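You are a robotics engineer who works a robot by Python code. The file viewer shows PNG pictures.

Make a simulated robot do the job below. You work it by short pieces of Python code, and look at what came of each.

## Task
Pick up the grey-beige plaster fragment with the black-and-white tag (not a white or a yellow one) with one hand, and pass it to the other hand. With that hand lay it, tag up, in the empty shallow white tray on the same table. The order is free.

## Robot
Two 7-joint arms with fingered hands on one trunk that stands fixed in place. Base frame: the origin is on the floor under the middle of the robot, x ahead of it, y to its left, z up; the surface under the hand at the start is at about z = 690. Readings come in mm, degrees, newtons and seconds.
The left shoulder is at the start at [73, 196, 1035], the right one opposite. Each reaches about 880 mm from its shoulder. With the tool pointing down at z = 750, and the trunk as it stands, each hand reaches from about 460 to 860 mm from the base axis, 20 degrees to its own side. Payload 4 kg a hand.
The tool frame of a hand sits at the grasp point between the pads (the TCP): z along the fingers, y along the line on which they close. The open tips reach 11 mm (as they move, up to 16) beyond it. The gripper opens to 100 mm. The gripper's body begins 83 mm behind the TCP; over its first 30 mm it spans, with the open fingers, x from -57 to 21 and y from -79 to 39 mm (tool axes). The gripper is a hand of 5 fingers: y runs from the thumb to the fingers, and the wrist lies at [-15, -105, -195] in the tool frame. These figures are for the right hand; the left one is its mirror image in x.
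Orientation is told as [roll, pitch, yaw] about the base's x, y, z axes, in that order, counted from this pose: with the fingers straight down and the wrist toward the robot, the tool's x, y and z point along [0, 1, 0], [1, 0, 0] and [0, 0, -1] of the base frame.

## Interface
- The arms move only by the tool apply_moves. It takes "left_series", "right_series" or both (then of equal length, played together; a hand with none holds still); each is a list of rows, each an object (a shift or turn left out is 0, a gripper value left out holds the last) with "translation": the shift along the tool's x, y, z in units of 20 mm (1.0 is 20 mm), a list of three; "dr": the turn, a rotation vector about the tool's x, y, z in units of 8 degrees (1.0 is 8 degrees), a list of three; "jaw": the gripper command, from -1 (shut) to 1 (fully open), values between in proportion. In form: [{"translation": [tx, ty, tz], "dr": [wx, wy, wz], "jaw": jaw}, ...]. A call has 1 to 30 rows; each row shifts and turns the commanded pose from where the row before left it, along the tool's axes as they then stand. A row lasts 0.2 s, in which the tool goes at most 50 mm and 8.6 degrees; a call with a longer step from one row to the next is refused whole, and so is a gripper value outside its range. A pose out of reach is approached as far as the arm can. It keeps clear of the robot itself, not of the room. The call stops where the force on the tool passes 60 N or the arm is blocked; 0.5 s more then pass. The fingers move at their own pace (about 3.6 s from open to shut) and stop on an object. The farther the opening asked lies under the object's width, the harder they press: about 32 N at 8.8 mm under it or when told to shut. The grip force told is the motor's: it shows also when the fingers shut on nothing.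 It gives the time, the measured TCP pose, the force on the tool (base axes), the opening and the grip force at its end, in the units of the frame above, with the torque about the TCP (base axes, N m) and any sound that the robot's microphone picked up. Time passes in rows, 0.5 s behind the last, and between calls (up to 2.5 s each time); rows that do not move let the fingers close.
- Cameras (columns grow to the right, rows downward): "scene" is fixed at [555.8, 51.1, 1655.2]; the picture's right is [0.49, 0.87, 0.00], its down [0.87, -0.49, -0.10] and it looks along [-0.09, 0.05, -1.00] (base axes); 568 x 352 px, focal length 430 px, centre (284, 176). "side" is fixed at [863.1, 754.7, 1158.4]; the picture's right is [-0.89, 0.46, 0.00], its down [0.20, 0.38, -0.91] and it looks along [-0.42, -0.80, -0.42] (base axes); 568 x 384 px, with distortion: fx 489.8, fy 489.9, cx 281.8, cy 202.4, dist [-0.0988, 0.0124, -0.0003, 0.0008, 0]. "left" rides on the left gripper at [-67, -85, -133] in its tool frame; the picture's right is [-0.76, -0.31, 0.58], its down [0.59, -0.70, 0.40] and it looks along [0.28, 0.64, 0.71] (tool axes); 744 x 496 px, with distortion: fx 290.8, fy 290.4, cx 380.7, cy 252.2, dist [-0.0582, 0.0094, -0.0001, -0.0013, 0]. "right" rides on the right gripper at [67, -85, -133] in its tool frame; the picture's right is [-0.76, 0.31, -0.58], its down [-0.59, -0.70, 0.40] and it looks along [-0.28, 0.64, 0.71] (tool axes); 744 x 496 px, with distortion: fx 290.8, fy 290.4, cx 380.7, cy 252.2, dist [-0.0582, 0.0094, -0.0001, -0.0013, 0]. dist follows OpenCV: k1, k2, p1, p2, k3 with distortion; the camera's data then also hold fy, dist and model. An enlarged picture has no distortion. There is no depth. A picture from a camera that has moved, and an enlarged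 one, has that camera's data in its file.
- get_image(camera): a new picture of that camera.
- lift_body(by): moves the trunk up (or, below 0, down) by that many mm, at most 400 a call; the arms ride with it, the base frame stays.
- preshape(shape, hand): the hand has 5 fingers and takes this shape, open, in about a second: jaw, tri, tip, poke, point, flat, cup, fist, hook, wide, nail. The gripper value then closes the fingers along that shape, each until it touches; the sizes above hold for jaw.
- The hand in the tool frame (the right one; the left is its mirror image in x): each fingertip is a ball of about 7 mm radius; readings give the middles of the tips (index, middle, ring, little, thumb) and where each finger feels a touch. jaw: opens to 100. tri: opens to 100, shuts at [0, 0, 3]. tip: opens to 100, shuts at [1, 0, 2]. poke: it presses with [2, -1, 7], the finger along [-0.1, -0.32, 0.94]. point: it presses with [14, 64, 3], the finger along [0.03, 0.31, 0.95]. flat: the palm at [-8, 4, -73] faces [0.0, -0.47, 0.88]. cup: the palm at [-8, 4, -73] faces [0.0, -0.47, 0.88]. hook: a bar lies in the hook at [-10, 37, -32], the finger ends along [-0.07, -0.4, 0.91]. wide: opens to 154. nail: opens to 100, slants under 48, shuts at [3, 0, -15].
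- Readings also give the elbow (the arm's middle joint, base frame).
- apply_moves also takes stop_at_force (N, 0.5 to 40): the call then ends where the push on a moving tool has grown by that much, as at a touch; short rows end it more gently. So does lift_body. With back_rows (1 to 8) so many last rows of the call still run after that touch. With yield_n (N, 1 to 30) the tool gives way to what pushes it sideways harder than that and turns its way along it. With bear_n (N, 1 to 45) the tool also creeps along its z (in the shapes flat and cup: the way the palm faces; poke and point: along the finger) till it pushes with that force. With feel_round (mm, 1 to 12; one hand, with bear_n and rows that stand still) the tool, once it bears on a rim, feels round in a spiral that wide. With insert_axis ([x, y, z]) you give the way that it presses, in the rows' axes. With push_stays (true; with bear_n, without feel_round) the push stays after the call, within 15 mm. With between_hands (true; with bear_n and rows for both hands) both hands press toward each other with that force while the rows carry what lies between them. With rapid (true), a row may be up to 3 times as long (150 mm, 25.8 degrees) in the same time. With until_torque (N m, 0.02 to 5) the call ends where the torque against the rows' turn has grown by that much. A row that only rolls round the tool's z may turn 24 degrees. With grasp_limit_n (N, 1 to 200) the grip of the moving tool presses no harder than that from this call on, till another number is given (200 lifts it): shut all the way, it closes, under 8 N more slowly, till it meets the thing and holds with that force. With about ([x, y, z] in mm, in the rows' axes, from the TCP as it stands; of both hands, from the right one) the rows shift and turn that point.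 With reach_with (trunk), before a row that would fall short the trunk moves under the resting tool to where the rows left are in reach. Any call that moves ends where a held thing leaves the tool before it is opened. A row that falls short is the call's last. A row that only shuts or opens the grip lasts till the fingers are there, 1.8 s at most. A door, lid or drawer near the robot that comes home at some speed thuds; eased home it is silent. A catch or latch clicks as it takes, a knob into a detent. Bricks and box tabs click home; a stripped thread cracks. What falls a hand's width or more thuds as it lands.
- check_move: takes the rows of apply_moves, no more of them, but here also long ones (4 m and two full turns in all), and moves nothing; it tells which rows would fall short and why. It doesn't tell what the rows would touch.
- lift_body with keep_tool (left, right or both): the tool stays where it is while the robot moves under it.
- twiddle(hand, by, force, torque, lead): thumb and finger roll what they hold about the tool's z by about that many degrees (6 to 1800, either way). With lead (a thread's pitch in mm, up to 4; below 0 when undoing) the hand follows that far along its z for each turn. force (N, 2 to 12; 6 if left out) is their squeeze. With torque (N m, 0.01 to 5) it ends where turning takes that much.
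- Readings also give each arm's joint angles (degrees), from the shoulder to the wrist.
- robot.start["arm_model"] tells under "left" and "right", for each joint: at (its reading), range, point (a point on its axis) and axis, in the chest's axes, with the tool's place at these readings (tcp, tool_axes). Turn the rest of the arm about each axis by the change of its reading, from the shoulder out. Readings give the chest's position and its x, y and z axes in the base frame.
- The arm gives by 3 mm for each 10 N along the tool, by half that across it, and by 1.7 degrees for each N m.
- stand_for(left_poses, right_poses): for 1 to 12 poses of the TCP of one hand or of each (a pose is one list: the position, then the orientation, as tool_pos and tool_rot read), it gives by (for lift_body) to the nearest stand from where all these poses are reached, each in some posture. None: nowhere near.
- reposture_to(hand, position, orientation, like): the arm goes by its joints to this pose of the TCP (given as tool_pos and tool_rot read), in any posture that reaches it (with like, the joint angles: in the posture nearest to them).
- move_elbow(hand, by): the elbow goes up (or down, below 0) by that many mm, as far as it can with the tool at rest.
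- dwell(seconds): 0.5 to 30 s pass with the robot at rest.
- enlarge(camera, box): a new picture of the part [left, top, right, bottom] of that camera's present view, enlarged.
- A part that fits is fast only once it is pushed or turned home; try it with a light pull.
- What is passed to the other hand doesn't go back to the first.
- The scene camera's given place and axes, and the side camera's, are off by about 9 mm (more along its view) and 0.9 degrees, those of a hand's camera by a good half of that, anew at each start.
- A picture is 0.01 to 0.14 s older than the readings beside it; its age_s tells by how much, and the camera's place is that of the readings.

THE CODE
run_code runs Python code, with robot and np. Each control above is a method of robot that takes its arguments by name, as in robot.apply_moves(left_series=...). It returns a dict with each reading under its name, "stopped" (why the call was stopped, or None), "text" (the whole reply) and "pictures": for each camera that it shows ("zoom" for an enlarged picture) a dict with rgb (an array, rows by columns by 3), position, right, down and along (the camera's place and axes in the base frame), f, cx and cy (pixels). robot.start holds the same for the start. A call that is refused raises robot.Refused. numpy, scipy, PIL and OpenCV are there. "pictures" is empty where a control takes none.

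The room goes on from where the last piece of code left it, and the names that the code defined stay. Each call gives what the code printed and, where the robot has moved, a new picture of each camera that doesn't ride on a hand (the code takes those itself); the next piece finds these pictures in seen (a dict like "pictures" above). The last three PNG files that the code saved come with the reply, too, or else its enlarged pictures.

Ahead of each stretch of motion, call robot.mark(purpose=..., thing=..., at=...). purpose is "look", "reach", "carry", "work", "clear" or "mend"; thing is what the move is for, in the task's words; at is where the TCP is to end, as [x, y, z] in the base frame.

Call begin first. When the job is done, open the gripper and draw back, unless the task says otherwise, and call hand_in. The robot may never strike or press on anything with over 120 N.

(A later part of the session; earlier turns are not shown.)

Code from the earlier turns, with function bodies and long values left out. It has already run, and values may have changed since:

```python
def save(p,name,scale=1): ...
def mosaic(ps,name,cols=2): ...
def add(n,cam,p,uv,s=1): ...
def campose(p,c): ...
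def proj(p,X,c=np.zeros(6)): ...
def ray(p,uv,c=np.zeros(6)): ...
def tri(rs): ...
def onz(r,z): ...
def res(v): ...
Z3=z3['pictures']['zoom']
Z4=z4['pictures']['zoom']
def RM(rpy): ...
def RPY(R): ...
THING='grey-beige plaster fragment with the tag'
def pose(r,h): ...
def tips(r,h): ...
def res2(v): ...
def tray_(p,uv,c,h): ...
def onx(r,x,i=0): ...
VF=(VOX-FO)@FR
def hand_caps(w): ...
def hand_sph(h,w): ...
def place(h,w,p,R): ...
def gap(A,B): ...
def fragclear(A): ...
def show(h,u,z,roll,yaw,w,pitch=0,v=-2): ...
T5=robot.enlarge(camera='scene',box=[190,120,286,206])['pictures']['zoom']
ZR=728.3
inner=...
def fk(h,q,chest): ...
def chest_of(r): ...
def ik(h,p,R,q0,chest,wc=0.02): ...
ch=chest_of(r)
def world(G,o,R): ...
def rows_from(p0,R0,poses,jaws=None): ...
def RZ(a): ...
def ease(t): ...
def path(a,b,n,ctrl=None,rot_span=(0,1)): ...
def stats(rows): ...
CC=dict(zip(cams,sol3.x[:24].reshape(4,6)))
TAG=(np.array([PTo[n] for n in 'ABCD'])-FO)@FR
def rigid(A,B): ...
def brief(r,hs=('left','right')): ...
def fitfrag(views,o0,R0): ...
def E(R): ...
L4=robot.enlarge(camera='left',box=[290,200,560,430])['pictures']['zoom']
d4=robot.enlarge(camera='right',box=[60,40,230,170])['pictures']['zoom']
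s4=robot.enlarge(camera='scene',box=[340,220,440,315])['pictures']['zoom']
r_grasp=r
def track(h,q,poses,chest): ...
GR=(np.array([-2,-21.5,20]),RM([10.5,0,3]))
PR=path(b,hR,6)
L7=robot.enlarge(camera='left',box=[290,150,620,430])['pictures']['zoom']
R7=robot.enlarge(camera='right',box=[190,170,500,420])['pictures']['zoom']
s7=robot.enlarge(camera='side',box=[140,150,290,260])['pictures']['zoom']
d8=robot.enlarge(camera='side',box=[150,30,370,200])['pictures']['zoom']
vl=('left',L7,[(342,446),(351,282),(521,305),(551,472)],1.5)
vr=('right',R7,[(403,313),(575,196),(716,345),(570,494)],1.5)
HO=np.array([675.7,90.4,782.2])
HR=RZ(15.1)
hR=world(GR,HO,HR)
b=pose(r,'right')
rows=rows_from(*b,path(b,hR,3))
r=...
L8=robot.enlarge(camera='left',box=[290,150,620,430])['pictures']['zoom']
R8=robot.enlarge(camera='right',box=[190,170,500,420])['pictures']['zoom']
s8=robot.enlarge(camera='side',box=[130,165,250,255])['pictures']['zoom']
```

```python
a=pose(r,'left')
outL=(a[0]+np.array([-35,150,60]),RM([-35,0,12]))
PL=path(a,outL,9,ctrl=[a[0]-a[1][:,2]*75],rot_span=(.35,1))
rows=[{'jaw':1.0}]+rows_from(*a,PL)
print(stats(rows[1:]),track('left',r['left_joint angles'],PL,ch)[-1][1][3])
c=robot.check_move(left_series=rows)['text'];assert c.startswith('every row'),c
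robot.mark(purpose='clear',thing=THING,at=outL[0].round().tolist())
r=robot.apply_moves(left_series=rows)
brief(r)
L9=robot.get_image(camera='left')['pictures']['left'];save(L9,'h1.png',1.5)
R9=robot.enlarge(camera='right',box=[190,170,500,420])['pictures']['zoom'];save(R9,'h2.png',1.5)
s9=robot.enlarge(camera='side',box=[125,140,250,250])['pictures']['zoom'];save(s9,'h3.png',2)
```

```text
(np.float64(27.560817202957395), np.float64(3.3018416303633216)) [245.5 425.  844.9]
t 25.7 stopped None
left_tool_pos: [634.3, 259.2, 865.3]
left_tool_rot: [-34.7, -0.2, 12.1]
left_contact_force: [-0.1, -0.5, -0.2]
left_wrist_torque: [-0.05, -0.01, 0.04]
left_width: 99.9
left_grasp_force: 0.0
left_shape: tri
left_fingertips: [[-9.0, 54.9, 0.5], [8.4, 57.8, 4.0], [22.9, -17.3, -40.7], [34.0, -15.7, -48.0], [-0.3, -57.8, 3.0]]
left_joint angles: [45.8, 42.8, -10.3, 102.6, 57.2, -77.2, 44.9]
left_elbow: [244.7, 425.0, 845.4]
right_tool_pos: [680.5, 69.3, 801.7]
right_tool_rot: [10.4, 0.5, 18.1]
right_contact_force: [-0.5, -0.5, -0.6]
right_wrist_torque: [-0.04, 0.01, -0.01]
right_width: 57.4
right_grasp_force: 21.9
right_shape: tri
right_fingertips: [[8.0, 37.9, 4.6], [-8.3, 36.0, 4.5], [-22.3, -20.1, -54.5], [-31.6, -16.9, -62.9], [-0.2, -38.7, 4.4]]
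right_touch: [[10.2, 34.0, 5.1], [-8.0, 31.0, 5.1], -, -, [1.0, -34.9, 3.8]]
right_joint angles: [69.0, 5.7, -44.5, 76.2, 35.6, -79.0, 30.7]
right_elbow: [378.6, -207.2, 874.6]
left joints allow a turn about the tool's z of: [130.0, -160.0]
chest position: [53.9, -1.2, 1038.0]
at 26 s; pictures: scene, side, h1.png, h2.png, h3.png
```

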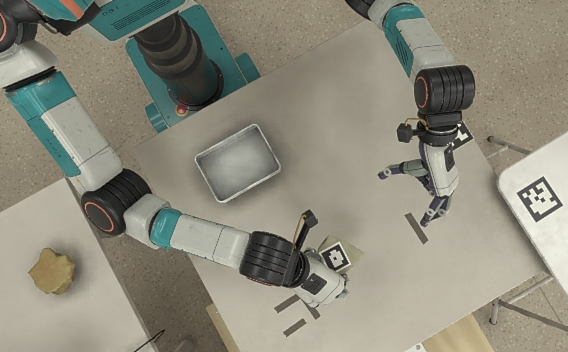

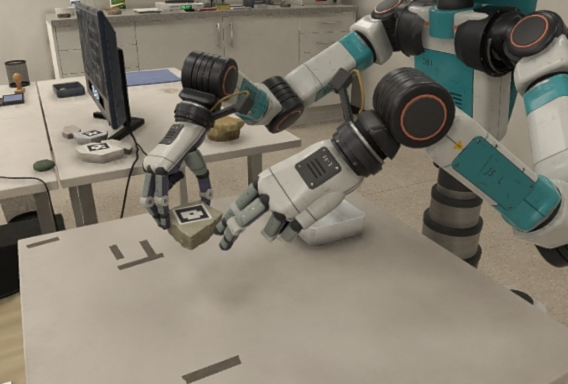

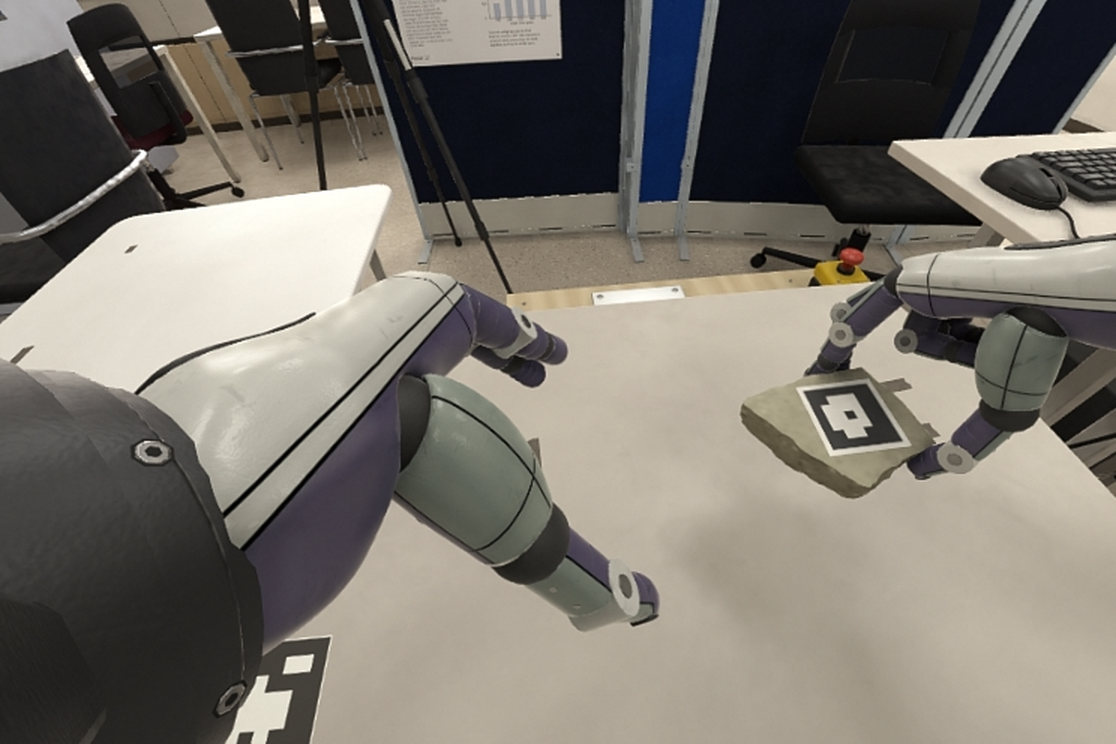

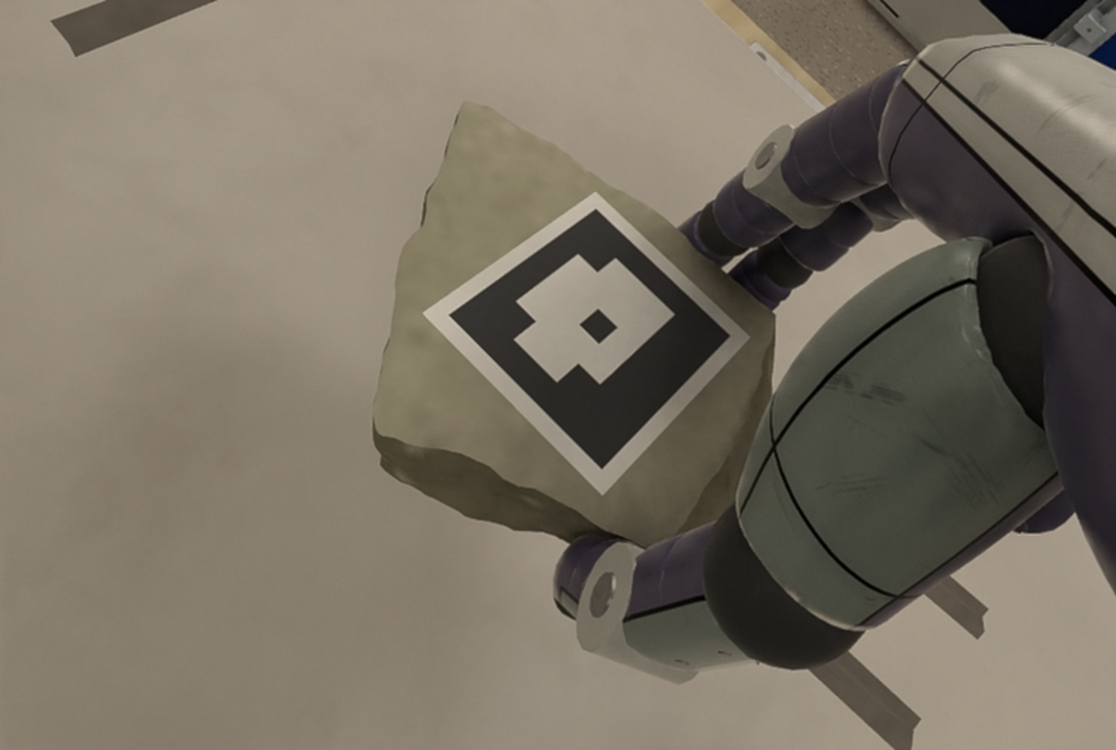

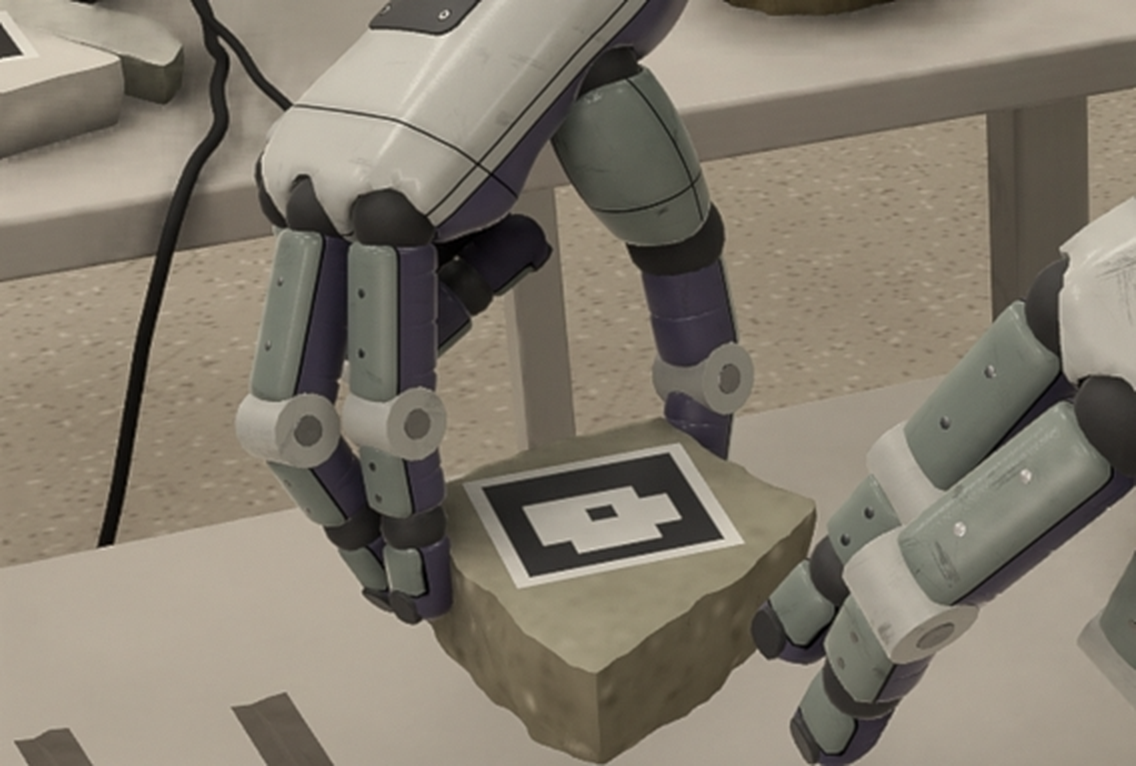

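```python
vr8=('right',R8,[(433,308),(609,187),(755,344),(611,503)],1.5)
vr=('right',R9,[(422,314),(596,191),(749,336),(602,496)],1.5);vd=('side',s9,[(745,543),(518,588),(463,482),(679,443)],2)
for vv in ([vr8],[vr],[vr,vd]):
    o,R,e=fitfrag(vv,HO,HR);print(o,E(R),e)
robot.mark(purpose='carry',thing=THING,at=[416,12,714])
r=robot.lift_body(by=110,keep_tool='right')
brief(r);print(r['chest axes'])
R10=robot.enlarge(camera='right',box=[190,170,500,420])['pictures']['zoom'];save(R10,'h2.png',1.5)
T6=robot.enlarge(camera='scene',box=[190,120,286,206])['pictures']['zoom'];save(T6,'t5.png',2.5)
```

```text
[675.1  91.9 781.8] [ 1.4  0.2 15.2] [ 0.4  0.1 -0.6 -0.3  0.4  0.4 -0.2 -0.1]
[676.3  89.5 778.3] [-4.   0.3 15.5] [ 0.1  0.2 -0.3 -0.3  0.3  0.4 -0.1 -0.3]
[675.6  89.2 778.9] [-4.5  0.8 15.3] [-0.9  0.1 -0.8  0.1  0.5  0.6 -0.3 -0.1 -0.4 -0.2 -0.7 -0.6 -1.1  0.2 -0.3 -0.3]
t 28.0 stopped None
left_tool_pos: [634.3, 258.3, 974.4]
left_tool_rot: [-34.8, -0.1, 12.1]
left_contact_force: [-0.4, -1.0, -0.7]
left_wrist_torque: [0.0, -0.02, 0.03]
left_width: 99.9
left_grasp_force: 0.0
left_shape: tri
left_fingertips: [[-9.0, 54.9, 0.5], [8.4, 57.8, 4.0], [22.9, -17.3, -40.7], [34.0, -15.7, -48.0], [-0.3, -57.8, 3.0]]
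left_joint angles: [44.8, 40.5, -12.9, 96.5, 56.2, -76.2, 42.4]
left_elbow: [241.0, 416.6, 960.9]
right_tool_pos: [679.8, 70.5, 801.3]
right_tool_rot: [10.4, 0.6, 18.1]
right_contact_force: [0.7, 0.1, -0.5]
right_wrist_torque: [-0.06, -0.01, -0.03]
right_width: 57.4
right_grasp_force: 22.3
right_shape: tri
right_fingertips: [[8.0, 37.9, 4.6], [-8.3, 36.0, 4.5], [-22.3, -20.1, -54.5], [-31.6, -16.9, -62.9], [-0.2, -38.7, 4.4]]
right_touch: [[8.8, 33.8, 5.1], [-8.2, 30.4, 5.2], -, -, [1.1, -34.7, 3.1]]
right_joint angles: [59.5, 3.2, -47.8, 60.5, 34.3, -62.1, 24.9]
right_elbow: [337.0, -193.0, 960.3]
chest position: [26.9, 0.3, 1146.8]
[[0.9959, -0.0001, -0.0905], [0.0001, 1.0, -0.0002], [0.0905, 0.0002, 0.9959]]
at 28 s; pictures: scene, side, h2.png, t5.png
```

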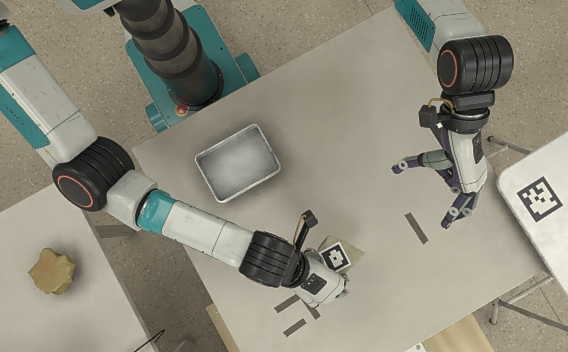

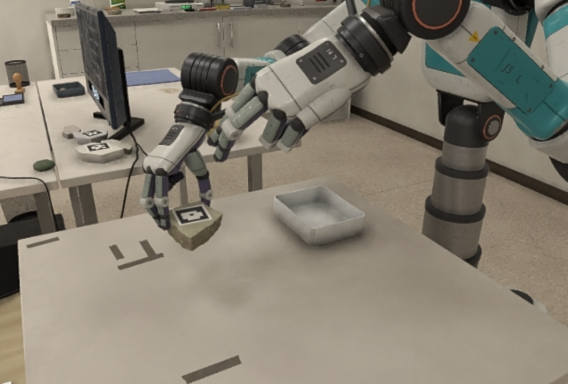

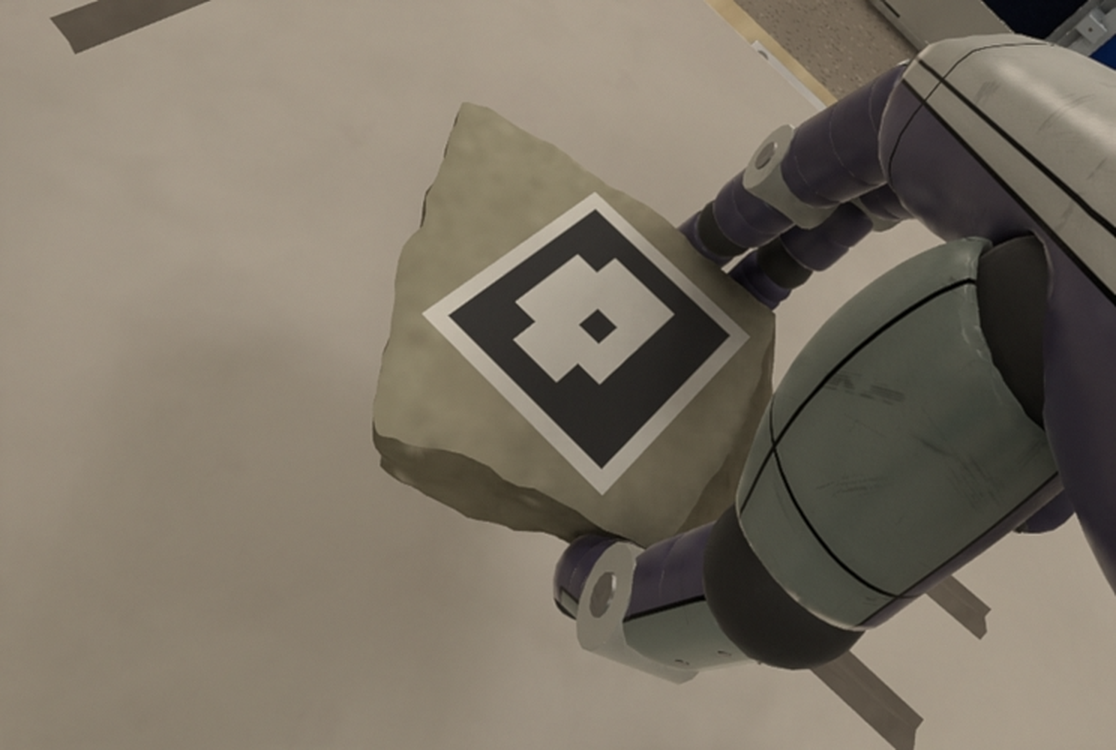

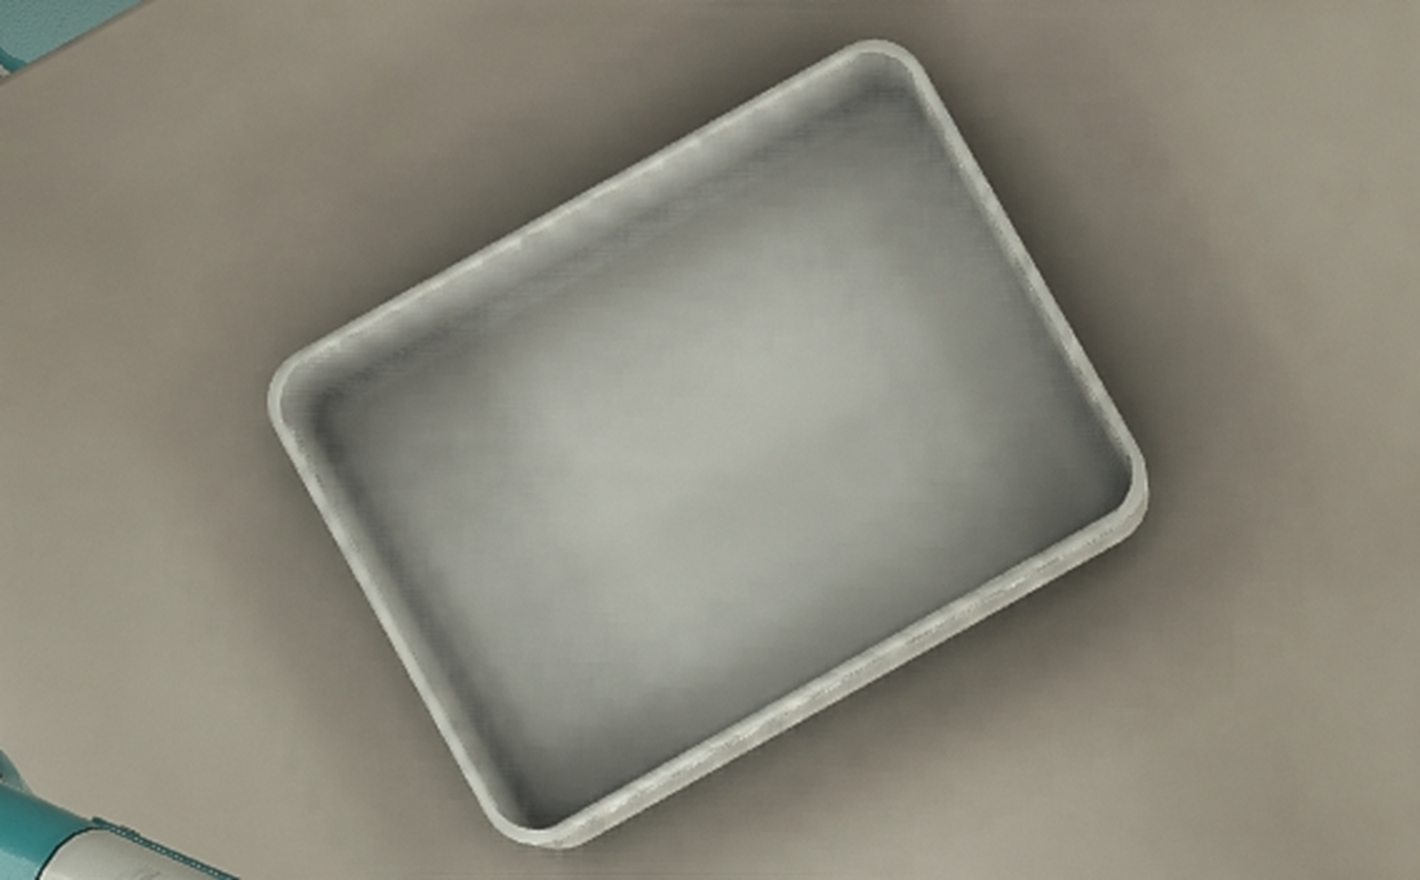

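```python
vr=('right',R10,[(422,314),(596,191),(749,336),(602,496)],1.5)
o,R,e=fitfrag([vr],HO,HR);b=pose(r,'right');GRa=(R.T@(b[0]-o),R.T@b[1]);print(GRa[0],RPY(GRa[1]))
# ring PIP disc (index side) on the closed left and right hands
X,e=tri([ray(s4,np.array((694,345))/2,CC['scene']),ray(d4,np.array((343,232))/1.5,CC['right'])]);a=pose(r_grasp,'left');print('L ring disc',a[1].T@(X-a[0]),e)
X,e=tri([ray(s4,np.array((421,274))/2,CC['scene']),ray(d4,np.array((376,505))/1.5,CC['right']),ray(L4,np.array((509,570))/1.5,CC['left'])]);print('L thumb disc',a[1].T@(X-a[0]),e)
X,e=tri([ray(L8,np.array((596,224))/1.5,CC['left']),ray(L9,np.array((906,341))/1.5,CC['left'])]);print('R ring disc',b[1].T@(X-b[0]),e)
tc=[tri([ray(Z3,a_,CC['scene']),ray(Z4,np.array(b_)/2,CC['side'])])[0] for a_,b_ in [((136,155),(590,106)),((340,49),(995,380)),((418,197),(503,510)),((215,307),(133,205))]];print(np.array(tc))
# rim height from long straight rim edges in the side view, against the scene view's edge
for nm,sp,dp in [('left',[(925,78),(1130,442)],[(600,488),(900,410)]),('right',[(494,802),(282,432)],[(220,176),(500,114)])]:
    rs=[ray(T5,np.array(u)/2.5,CC['scene']) for u in sp];n=np.cross(rs[0][1],rs[1][1])
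    for u in dp:
        o_,d_=ray(Z4,np.array(u)/2,CC['side']);print(nm,o_+d_*((rs[0][0]-o_)@n)/(d_@n))
IN={k:np.array([onz(ray(T5,np.array(u)/2.5,CC['scene']),ZR) for u in v]) for k,v in inner.items()}
for k,v in IN.items(): print(k,v.ravel())
ch=chest_of(r)
PO=np.array([395,21,693.]);PRm=RZ(75)
pl=world(GRa,PO,PRm);print(pl[0],RPY(pl[1]))
prep=(pl[0]+[0,0,55],pl[1])
PR=path(b,prep,14,ctrl=[prep[0]+[25,0,45]],rot_span=(0,.93))
t=track('right',r['right_joint angles'],PR+[pl],ch)
for x in t[::2]: print(x[0],x[1][3])
rows=rows_from(*b,PR);print(stats(rows));print(robot.check_move(right_series=rows+rows_from(*prep,[pl]))['text'])
print([min(gap(place('left',100,*pose(r,'left')),place('right',60,*y)).values()) for y in PR])
```

```text
[ -2.3 -20.2  22.1] [14.5  0.1  2.7]
L ring disc [ 22.   21.4 -36.6] [0.1, 0.1]
L thumb disc [ -6.8 -53.7 -17.1] [0.9, 0.2, 0.9]
R ring disc [-10.5  13.7 -44.5] [0.6, 0.6]
[[342.4 -62.6 729.2]
 [345.5  89.8 730.9]
 [455.8  87.1 728.2]
 [455.2 -64.7 727.9]]
left [436.4  90.9 729.9]
left [368.8  91.  730.4]
right [434.9 -65.8 729.9]
right [364.7 -67.2 729.8]
near [342.3 -55.1 728.3 341.6  77.7 728.3]
left [353.3  89.4 728.3 444.4  89.2 728.3]
far [456.4  78.3 728.3 457.1 -52.2 728.3]
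right [445.4 -64.2 728.3 352.7 -66.1 728.3]
[413.9  13.6 715.1] [14.5  0.1 77.7]
[ 58.8   4.  -47.8  62.6  35.  -63.   24.5] [ 335.4 -197.6  957.8]
[ 54.   10.2 -47.9  76.4  39.1 -67.1  21.4] [ 317.  -234.9  935.7]
[ 48.6  18.  -48.   91.2  47.  -70.3  14.8] [ 290.4 -280.3  917.2]
[ 44.7  24.3 -48.5 100.8  56.6 -71.6   5. ] [ 266.9 -316.4  909.6]
[ 42.7  27.8 -49.6 104.5  65.3 -72.4  -6.4] [ 253.5 -335.6  908. ]
[ 42.1  28.7 -50.9 104.   71.2 -73.6 -16.2] [ 249.6 -340.   907.2]
[ 41.8  28.6 -51.7 103.   73.2 -74.  -20.5] [ 248.3 -339.4  905.7]
[ 38.2  27.4 -53.4  96.8  71.3 -69.1 -26.8] [ 233.8 -332.3  890.3]
(np.float64(35.984083057790556), np.float64(6.866332854233485))
every row is in reach
right fingertips at the last pose, as now bent (base frame): [[415.0, 52.0, 712.0], [431.0, 46.0, 708.0], [446.0, -14.0, 761.0], [457.0, -14.0, 768.0], [407.0, -25.0, 710.0]]
[138.5, 149.1, 167.7, 187.9, 189.3, 196.5, 208.2, 221.7, 232.4, 239.9, 245.5, 249.4, 251.9, 252.8]
at 28 s; pictures: scene, side
```

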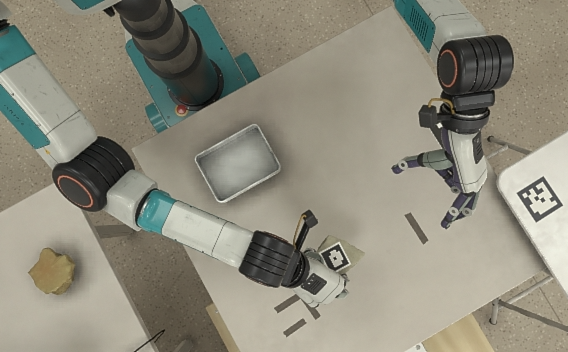

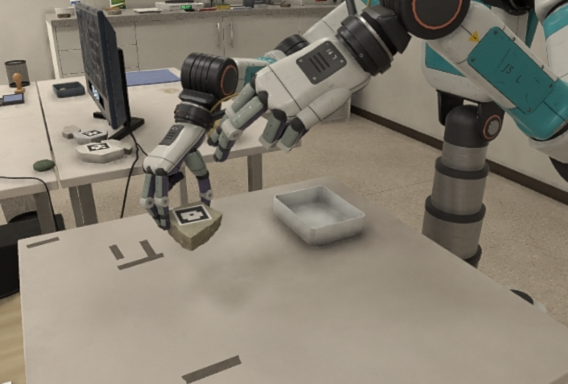

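```python
pl=(np.array([413.5,13.3,714.6]),RM([13,0.1,77.7]))
prep=(pl[0]+[0,0,55],pl[1])
PR=path(b,prep,14,ctrl=[prep[0]+[25,0,40]],rot_span=(0,.93))
robot.mark(purpose='carry',thing=THING,at=pl[0].round().tolist())
r=robot.apply_moves(right_series=rows_from(*b,PR))
brief(r,('right',));print(prep[0])
R11=robot.enlarge(camera='right',box=[130,130,540,496])['pictures']['zoom'];save(R11,'h1.png',1.5)
T7=robot.enlarge(camera='scene',box=[190,120,286,206])['pictures']['zoom'];save(T7,'h2.png',2.5)
d11=robot.enlarge(camera='side',box=[260,130,380,255])['pictures']['zoom'];save(d11,'h3.png',2)
```

```text
t 31.1 stopped None
right_tool_pos: [415.1, 13.8, 768.0]
right_tool_rot: [12.6, 0.1, 77.5]
right_contact_force: [-0.7, -0.4, 0.1]
right_wrist_torque: [-0.04, -0.03, 0.0]
right_width: 57.4
right_grasp_force: 22.1
right_shape: tri
right_fingertips: [[9.2, 38.4, 4.4], [-8.3, 36.0, 4.5], [-23.4, -19.7, -54.9], [-31.6, -16.9, -62.9], [-0.2, -38.7, 4.4]]
right_touch: [[9.5, 34.1, 5.4], [-7.9, 30.6, 5.7], -, -, [0.6, -35.3, 3.2]]
right_joint angles: [41.6, 29.5, -52.8, 104.3, 71.5, -72.3, -20.2]
right_elbow: [245.9, -343.6, 907.5]
right joints allow a turn about the tool's z of: [100.0, -160.0]
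chest position: [27.6, 0.6, 1148.4]
[413.5  13.3 769.6]
at 31 s; pictures: scene, side, h1.png, h2.png, h3.png
```

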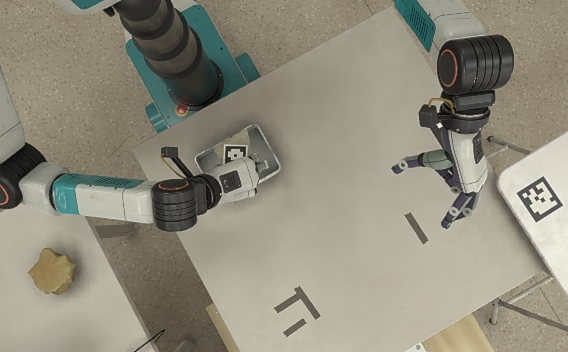

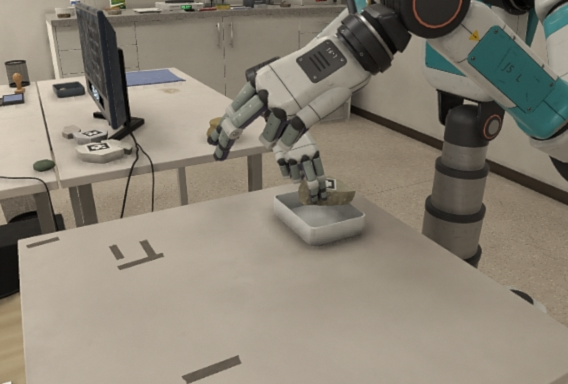

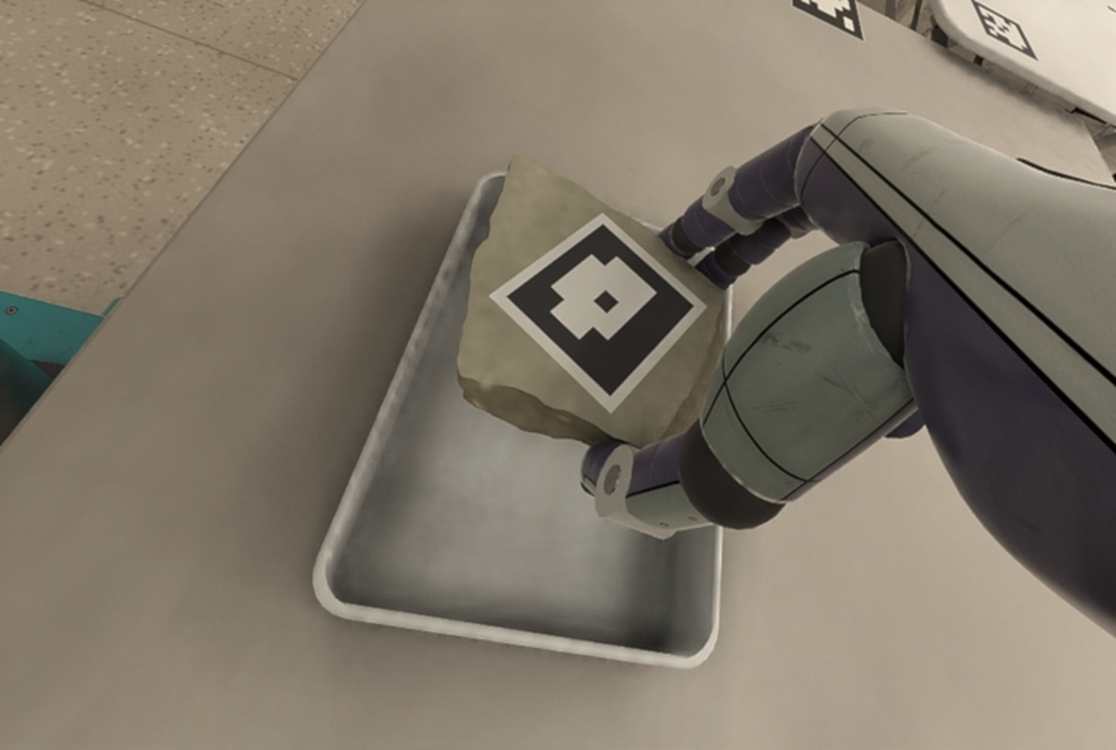

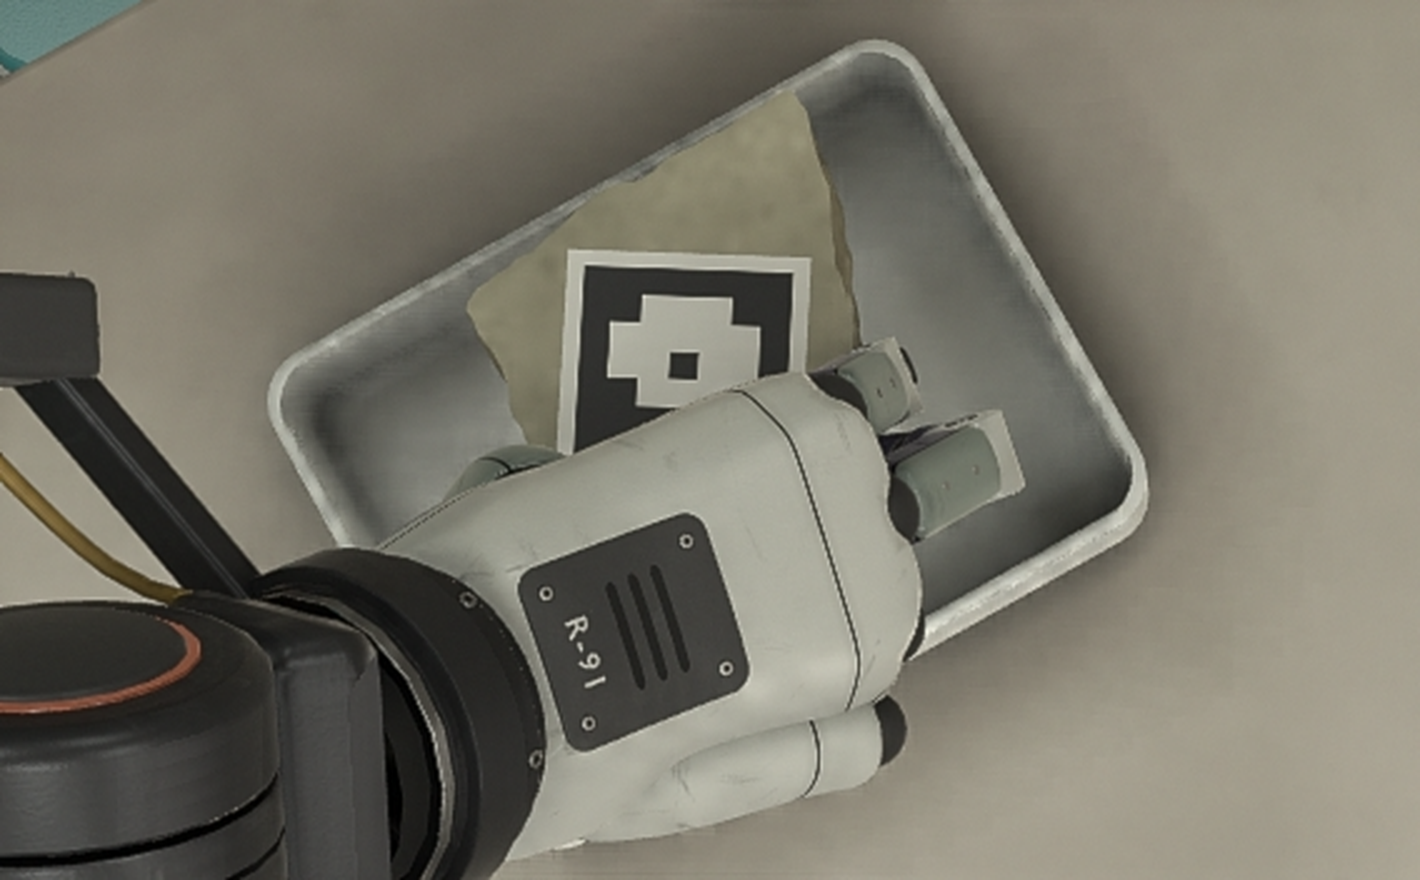

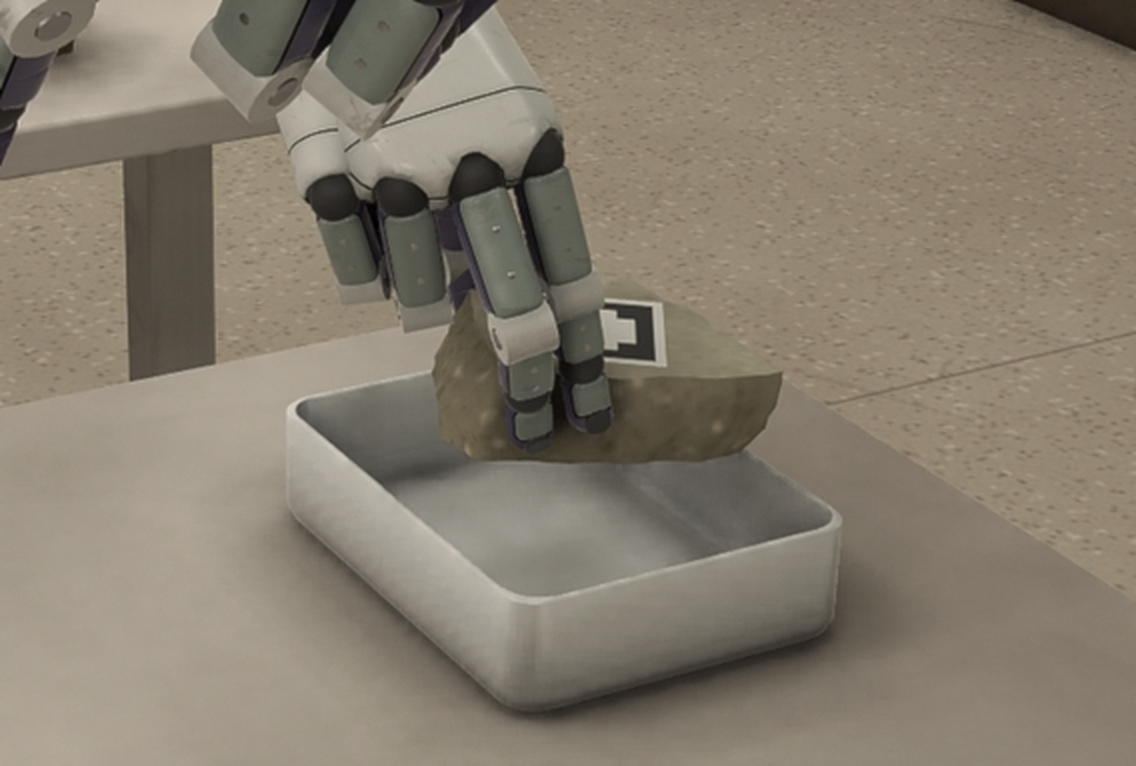

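```python
vr=('right',R11,[(488,296),(603,212),(708,307),(611,413)],1.5);vs=('scene',T7,[(568,249),(811,258),None,None],2.5);vd=('side',d11,[(662,302),(667,367),None,None],2)
b=pose(r,'right');R_=b[1]@GRa[1].T;o_=b[0]-R_@GRa[0];print(o_,E(R_))
for vv in ([vr],[vr,vs,vd]):
    o,R,e=fitfrag(vv,o_,R_);W=o+VF@R.T;print(o,E(R),e,W.min(0),W.max(0))
print('scene A,B',[onz(ray(T7,np.array(u)/2.5,CC['scene']),775.5) for u in vs[2][:2]],(o_+TAG@R_.T)[:2])
print('rim by right cam',[onz(ray(R11,np.array(u)/1.5,CC['right']),729.8) for u in [(478,195),(333,545),(360,607),(670,656),(714,610),(729,300)]])
```

```text
[396.9  21.2 745.3] [-1.9 -0.1 74.8]
[394.4  19.2 746.1] [-3.6  1.1 75.5] [ 0.2 -0.2 -0.1  0.2 -0.  -0.3 -0.1  0.3] [351.1 -24.5 743.3] [445.3  69.5 778.1]
[393.8  18.5 746.7] [-3.7  1.7 75.7] [-1.2 -0.4 -1.5 -0.  -0.7 -0.9 -0.4  0.   1.3  1.8  1.3  1.7 -0.2 -1.  -0.6 -1. ] [350.5 -24.7 743.5] [444.7  68.8 779.1]
scene A,B [array([358.6,   7.7, 775.5]), array([384.8,  50.5, 775.5])] [[363.3  10.  774.2]
 [390.2  52.3 774.9]]
rim by right cam [array([343.7,  74.5, 729.8]), array([344. , -52.6, 729.8]), array([356. , -65. , 729.8]), array([445. , -65. , 729.8]), array([459. , -51.4, 729.8]), array([459.5,  65.6, 729.8])]
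at 31 s; pictures: none, as the robot has not moved
```

```python
pl=(b[0]+np.array([2,0,-54.]),RM([14.4,-0.9,77.5]))
robot.mark(purpose='carry',thing=THING,at=pl[0].round().tolist())
rows=rows_from(*b,path(b,pl,9,rot_span=(0,.6)))+[{},{}]
r=robot.apply_moves(right_series=rows,stop_at_force=5)
brief(r,('right',));print(pl[0])
R12=robot.enlarge(camera='right',box=[130,130,540,496])['pictures']['zoom'];save(R12,'h1.png',1.5)
T8=robot.enlarge(camera='scene',box=[190,120,286,206])['pictures']['zoom'];save(T8,'h2.png',2.5)
d12=robot.enlarge(camera='side',box=[265,165,375,255])['pictures']['zoom'];save(d12,'h3.png',2)
```

```text
t 34.1 stopped None
right_tool_pos: [416.2, 12.3, 713.9]
right_tool_rot: [14.4, -1.1, 77.6]
right_contact_force: [-0.4, 1.1, 0.8]
right_mean force: [-0.14, 0.17, 0.08]
right_wrist_torque: [0.07, -0.02, 0.01]
right_width: 57.4
right_grasp_force: 21.7
right_shape: tri
right_fingertips: [[9.2, 38.4, 4.4], [-8.3, 36.0, 4.5], [-23.4, -19.7, -54.9], [-31.6, -16.9, -62.9], [-0.2, -38.7, 4.4]]
right_touch: [[9.0, 33.7, 5.2], [-9.2, 30.7, 4.4], -, -, [1.2, -34.1, 3.1]]
right_joint angles: [38.1, 28.0, -53.7, 96.5, 72.4, -67.5, -27.9]
right_elbow: [235.9, -337.4, 891.1]
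right joints allow a turn about the tool's z of: [110.0, -150.0]
chest position: [27.6, 0.7, 1148.5]
[417.1  13.8 714. ]
at 34 s; pictures: scene, side, h1.png, h2.png, h3.png
```

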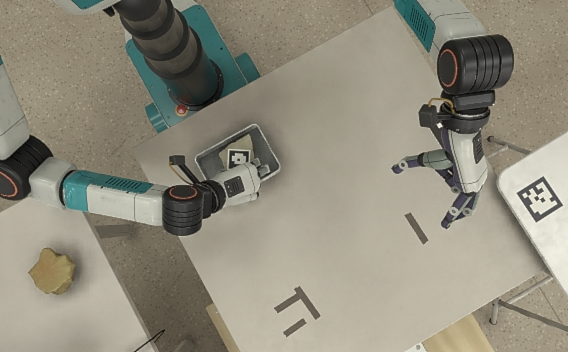

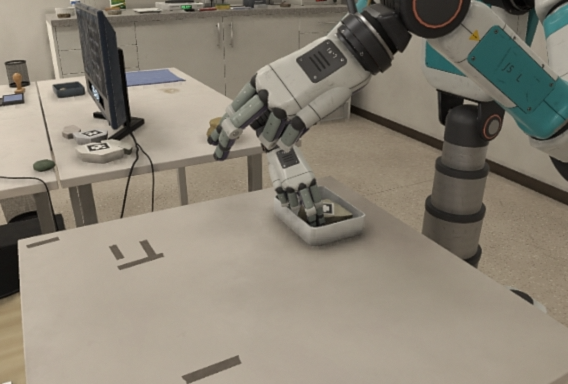

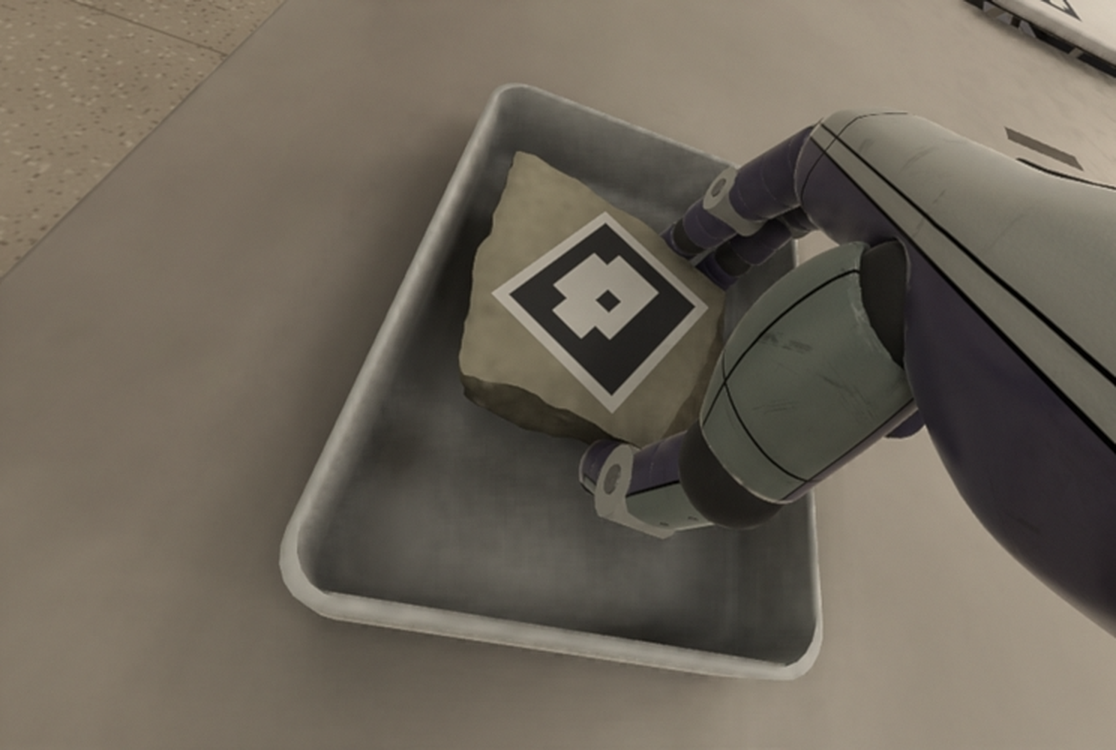

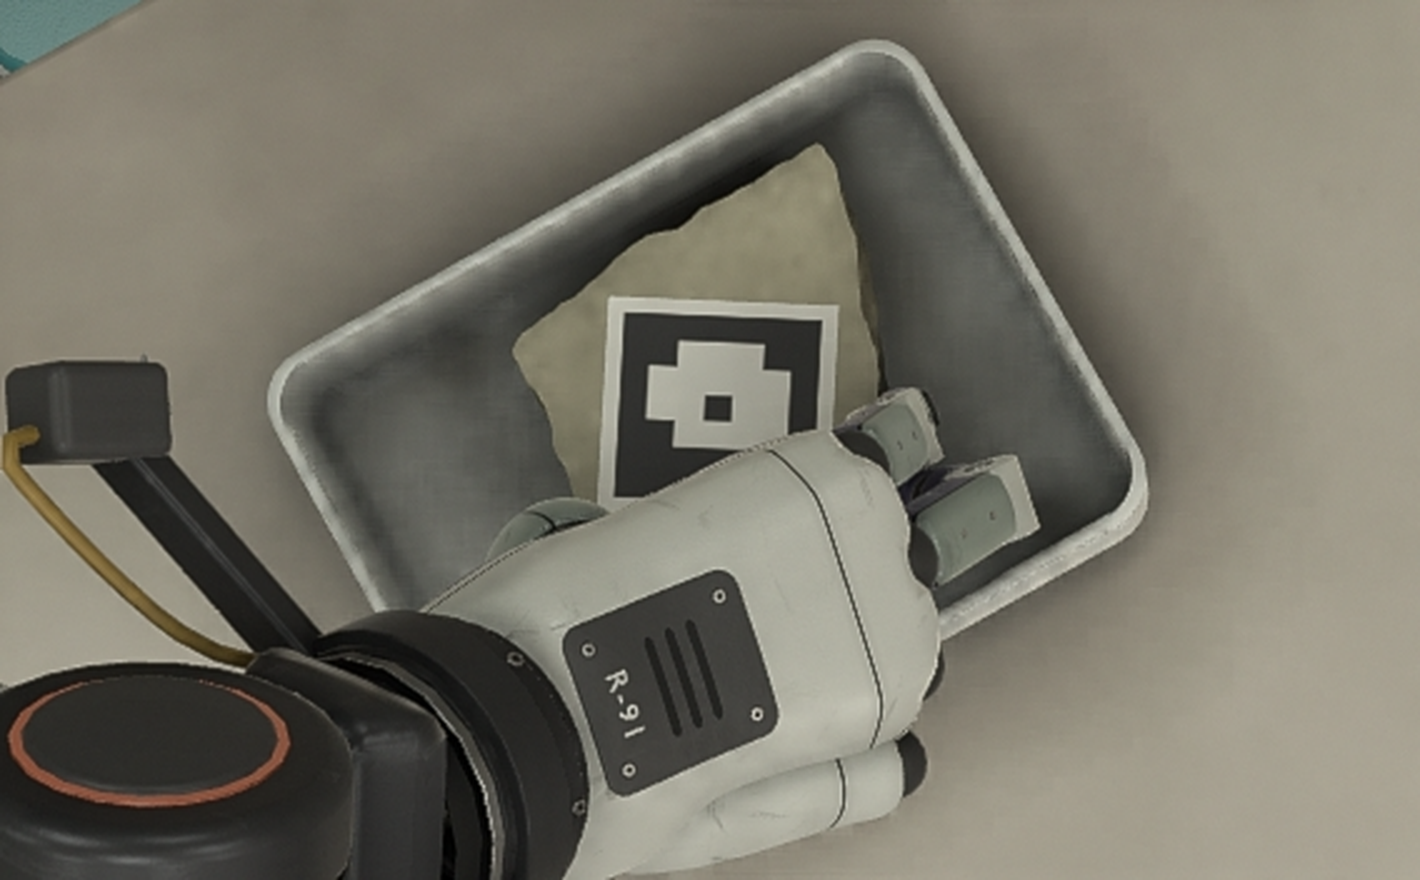

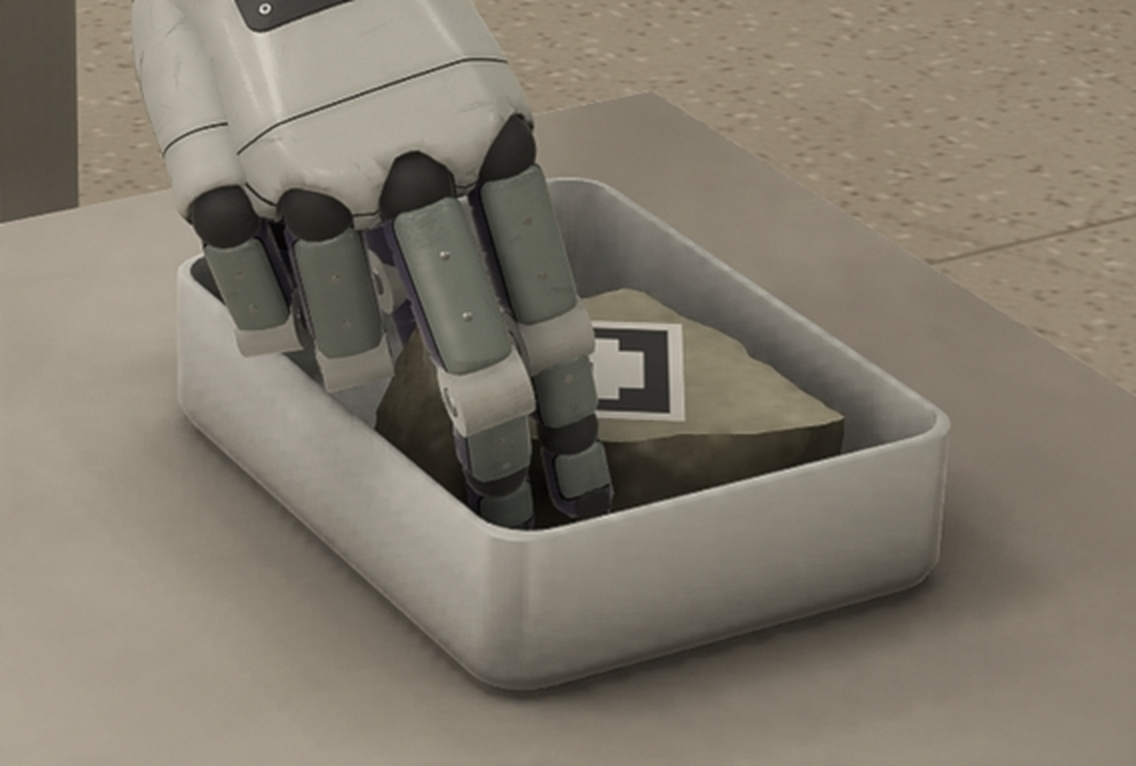

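```python
vr=('right',R12,[(492,293),(606,211),(710,308),(612,413)],1.5)
o,R,e=fitfrag([vr],o_-[0,0,54],R_);print(o,E(R))
b=pose(r,'right')
outR=(np.array([455,-105,870.]),RM([10,0,55]))
PR=path(b,outR,11,ctrl=[b[0]+[0,0,70],b[0]+[0,0,135]],rot_span=(.4,1))
jaws=[1.0 if p[2]>752 else None for p,_ in PR]
print(np.array([p for p,_ in PR]))
rows=[{'jaw':0.6}]+rows_from(*b,PR,jaws)
print(stats(rows[1:]),[x[1][3] for x in track('right',r['right_joint angles'],PR,ch)][::2])
c=robot.check_move(right_series=rows)['text'];assert c.startswith('every row'),c
assert min(x[1][3][2] for x in track('right',r['right_joint angles'],PR,ch))>860
robot.mark(purpose='clear',thing=THING,at=outR[0].round().tolist())
r=robot.apply_moves(right_series=rows)
brief(r,('right',))
R13=robot.get_image(camera='right')['pictures']['right'];save(R13,'h1.png',1.5)
T9=robot.enlarge(camera='scene',box=[190,120,286,206])['pictures']['zoom'];save(T9,'h2.png',2.5)
d13=robot.enlarge(camera='side',box=[265,175,375,255])['pictures']['zoom'];save(d13,'h3.png',2)
```

```text
[396.4  20.  692.7] [-0.3 -0.2 75. ]
[[ 416.2   12.3  718.8]
 [ 416.2   12.2  732.1]
 [ 416.4   11.6  751.5]
 [ 417.3    9.1  774.6]
 [ 419.3    2.8  798.7]
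 [ 423.3   -9.2  821.2]
 [ 429.5  -27.8  840.1]
 [ 437.4  -51.8  854.3]
 [ 445.7  -76.9  863.5]
 [ 452.4  -97.   868.5]
 [ 455.  -105.   870. ]]
(np.float64(28.902963320048155), np.float64(5.18743358350612)) [array([ 233.9, -336.6,  892.7]), array([ 241.4, -341.9,  901.6]), array([ 251.9, -352.1,  917. ]), array([ 248.4, -379.2,  934.7]), array([ 230.6, -414.3,  952.6]), array([ 218.5, -431.3,  961.7])]
t 38.1 stopped None
right_tool_pos: [455.7, -105.5, 871.3]
right_tool_rot: [10.1, -0.1, 55.2]
right_contact_force: [0.1, 0.2, 0.6]
right_wrist_torque: [-0.02, -0.03, -0.03]
right_width: 99.0
right_grasp_force: 0.0
right_shape: tri
right_fingertips: [[9.1, 54.7, 0.0], [-8.5, 57.2, 3.5], [-24.3, -15.6, -41.5], [-33.2, -16.1, -48.8], [0.5, -58.1, 2.6]]
right_joint angles: [42.8, 46.2, -38.7, 116.6, 74.2, -74.4, -1.9]
right_elbow: [219.4, -433.1, 962.8]
right joints allow a turn about the tool's z of: [150.0, -180.0]
chest position: [27.7, 0.7, 1148.4]
at 38 s; pictures: scene, side, h1.png, h2.png, h3.png
```

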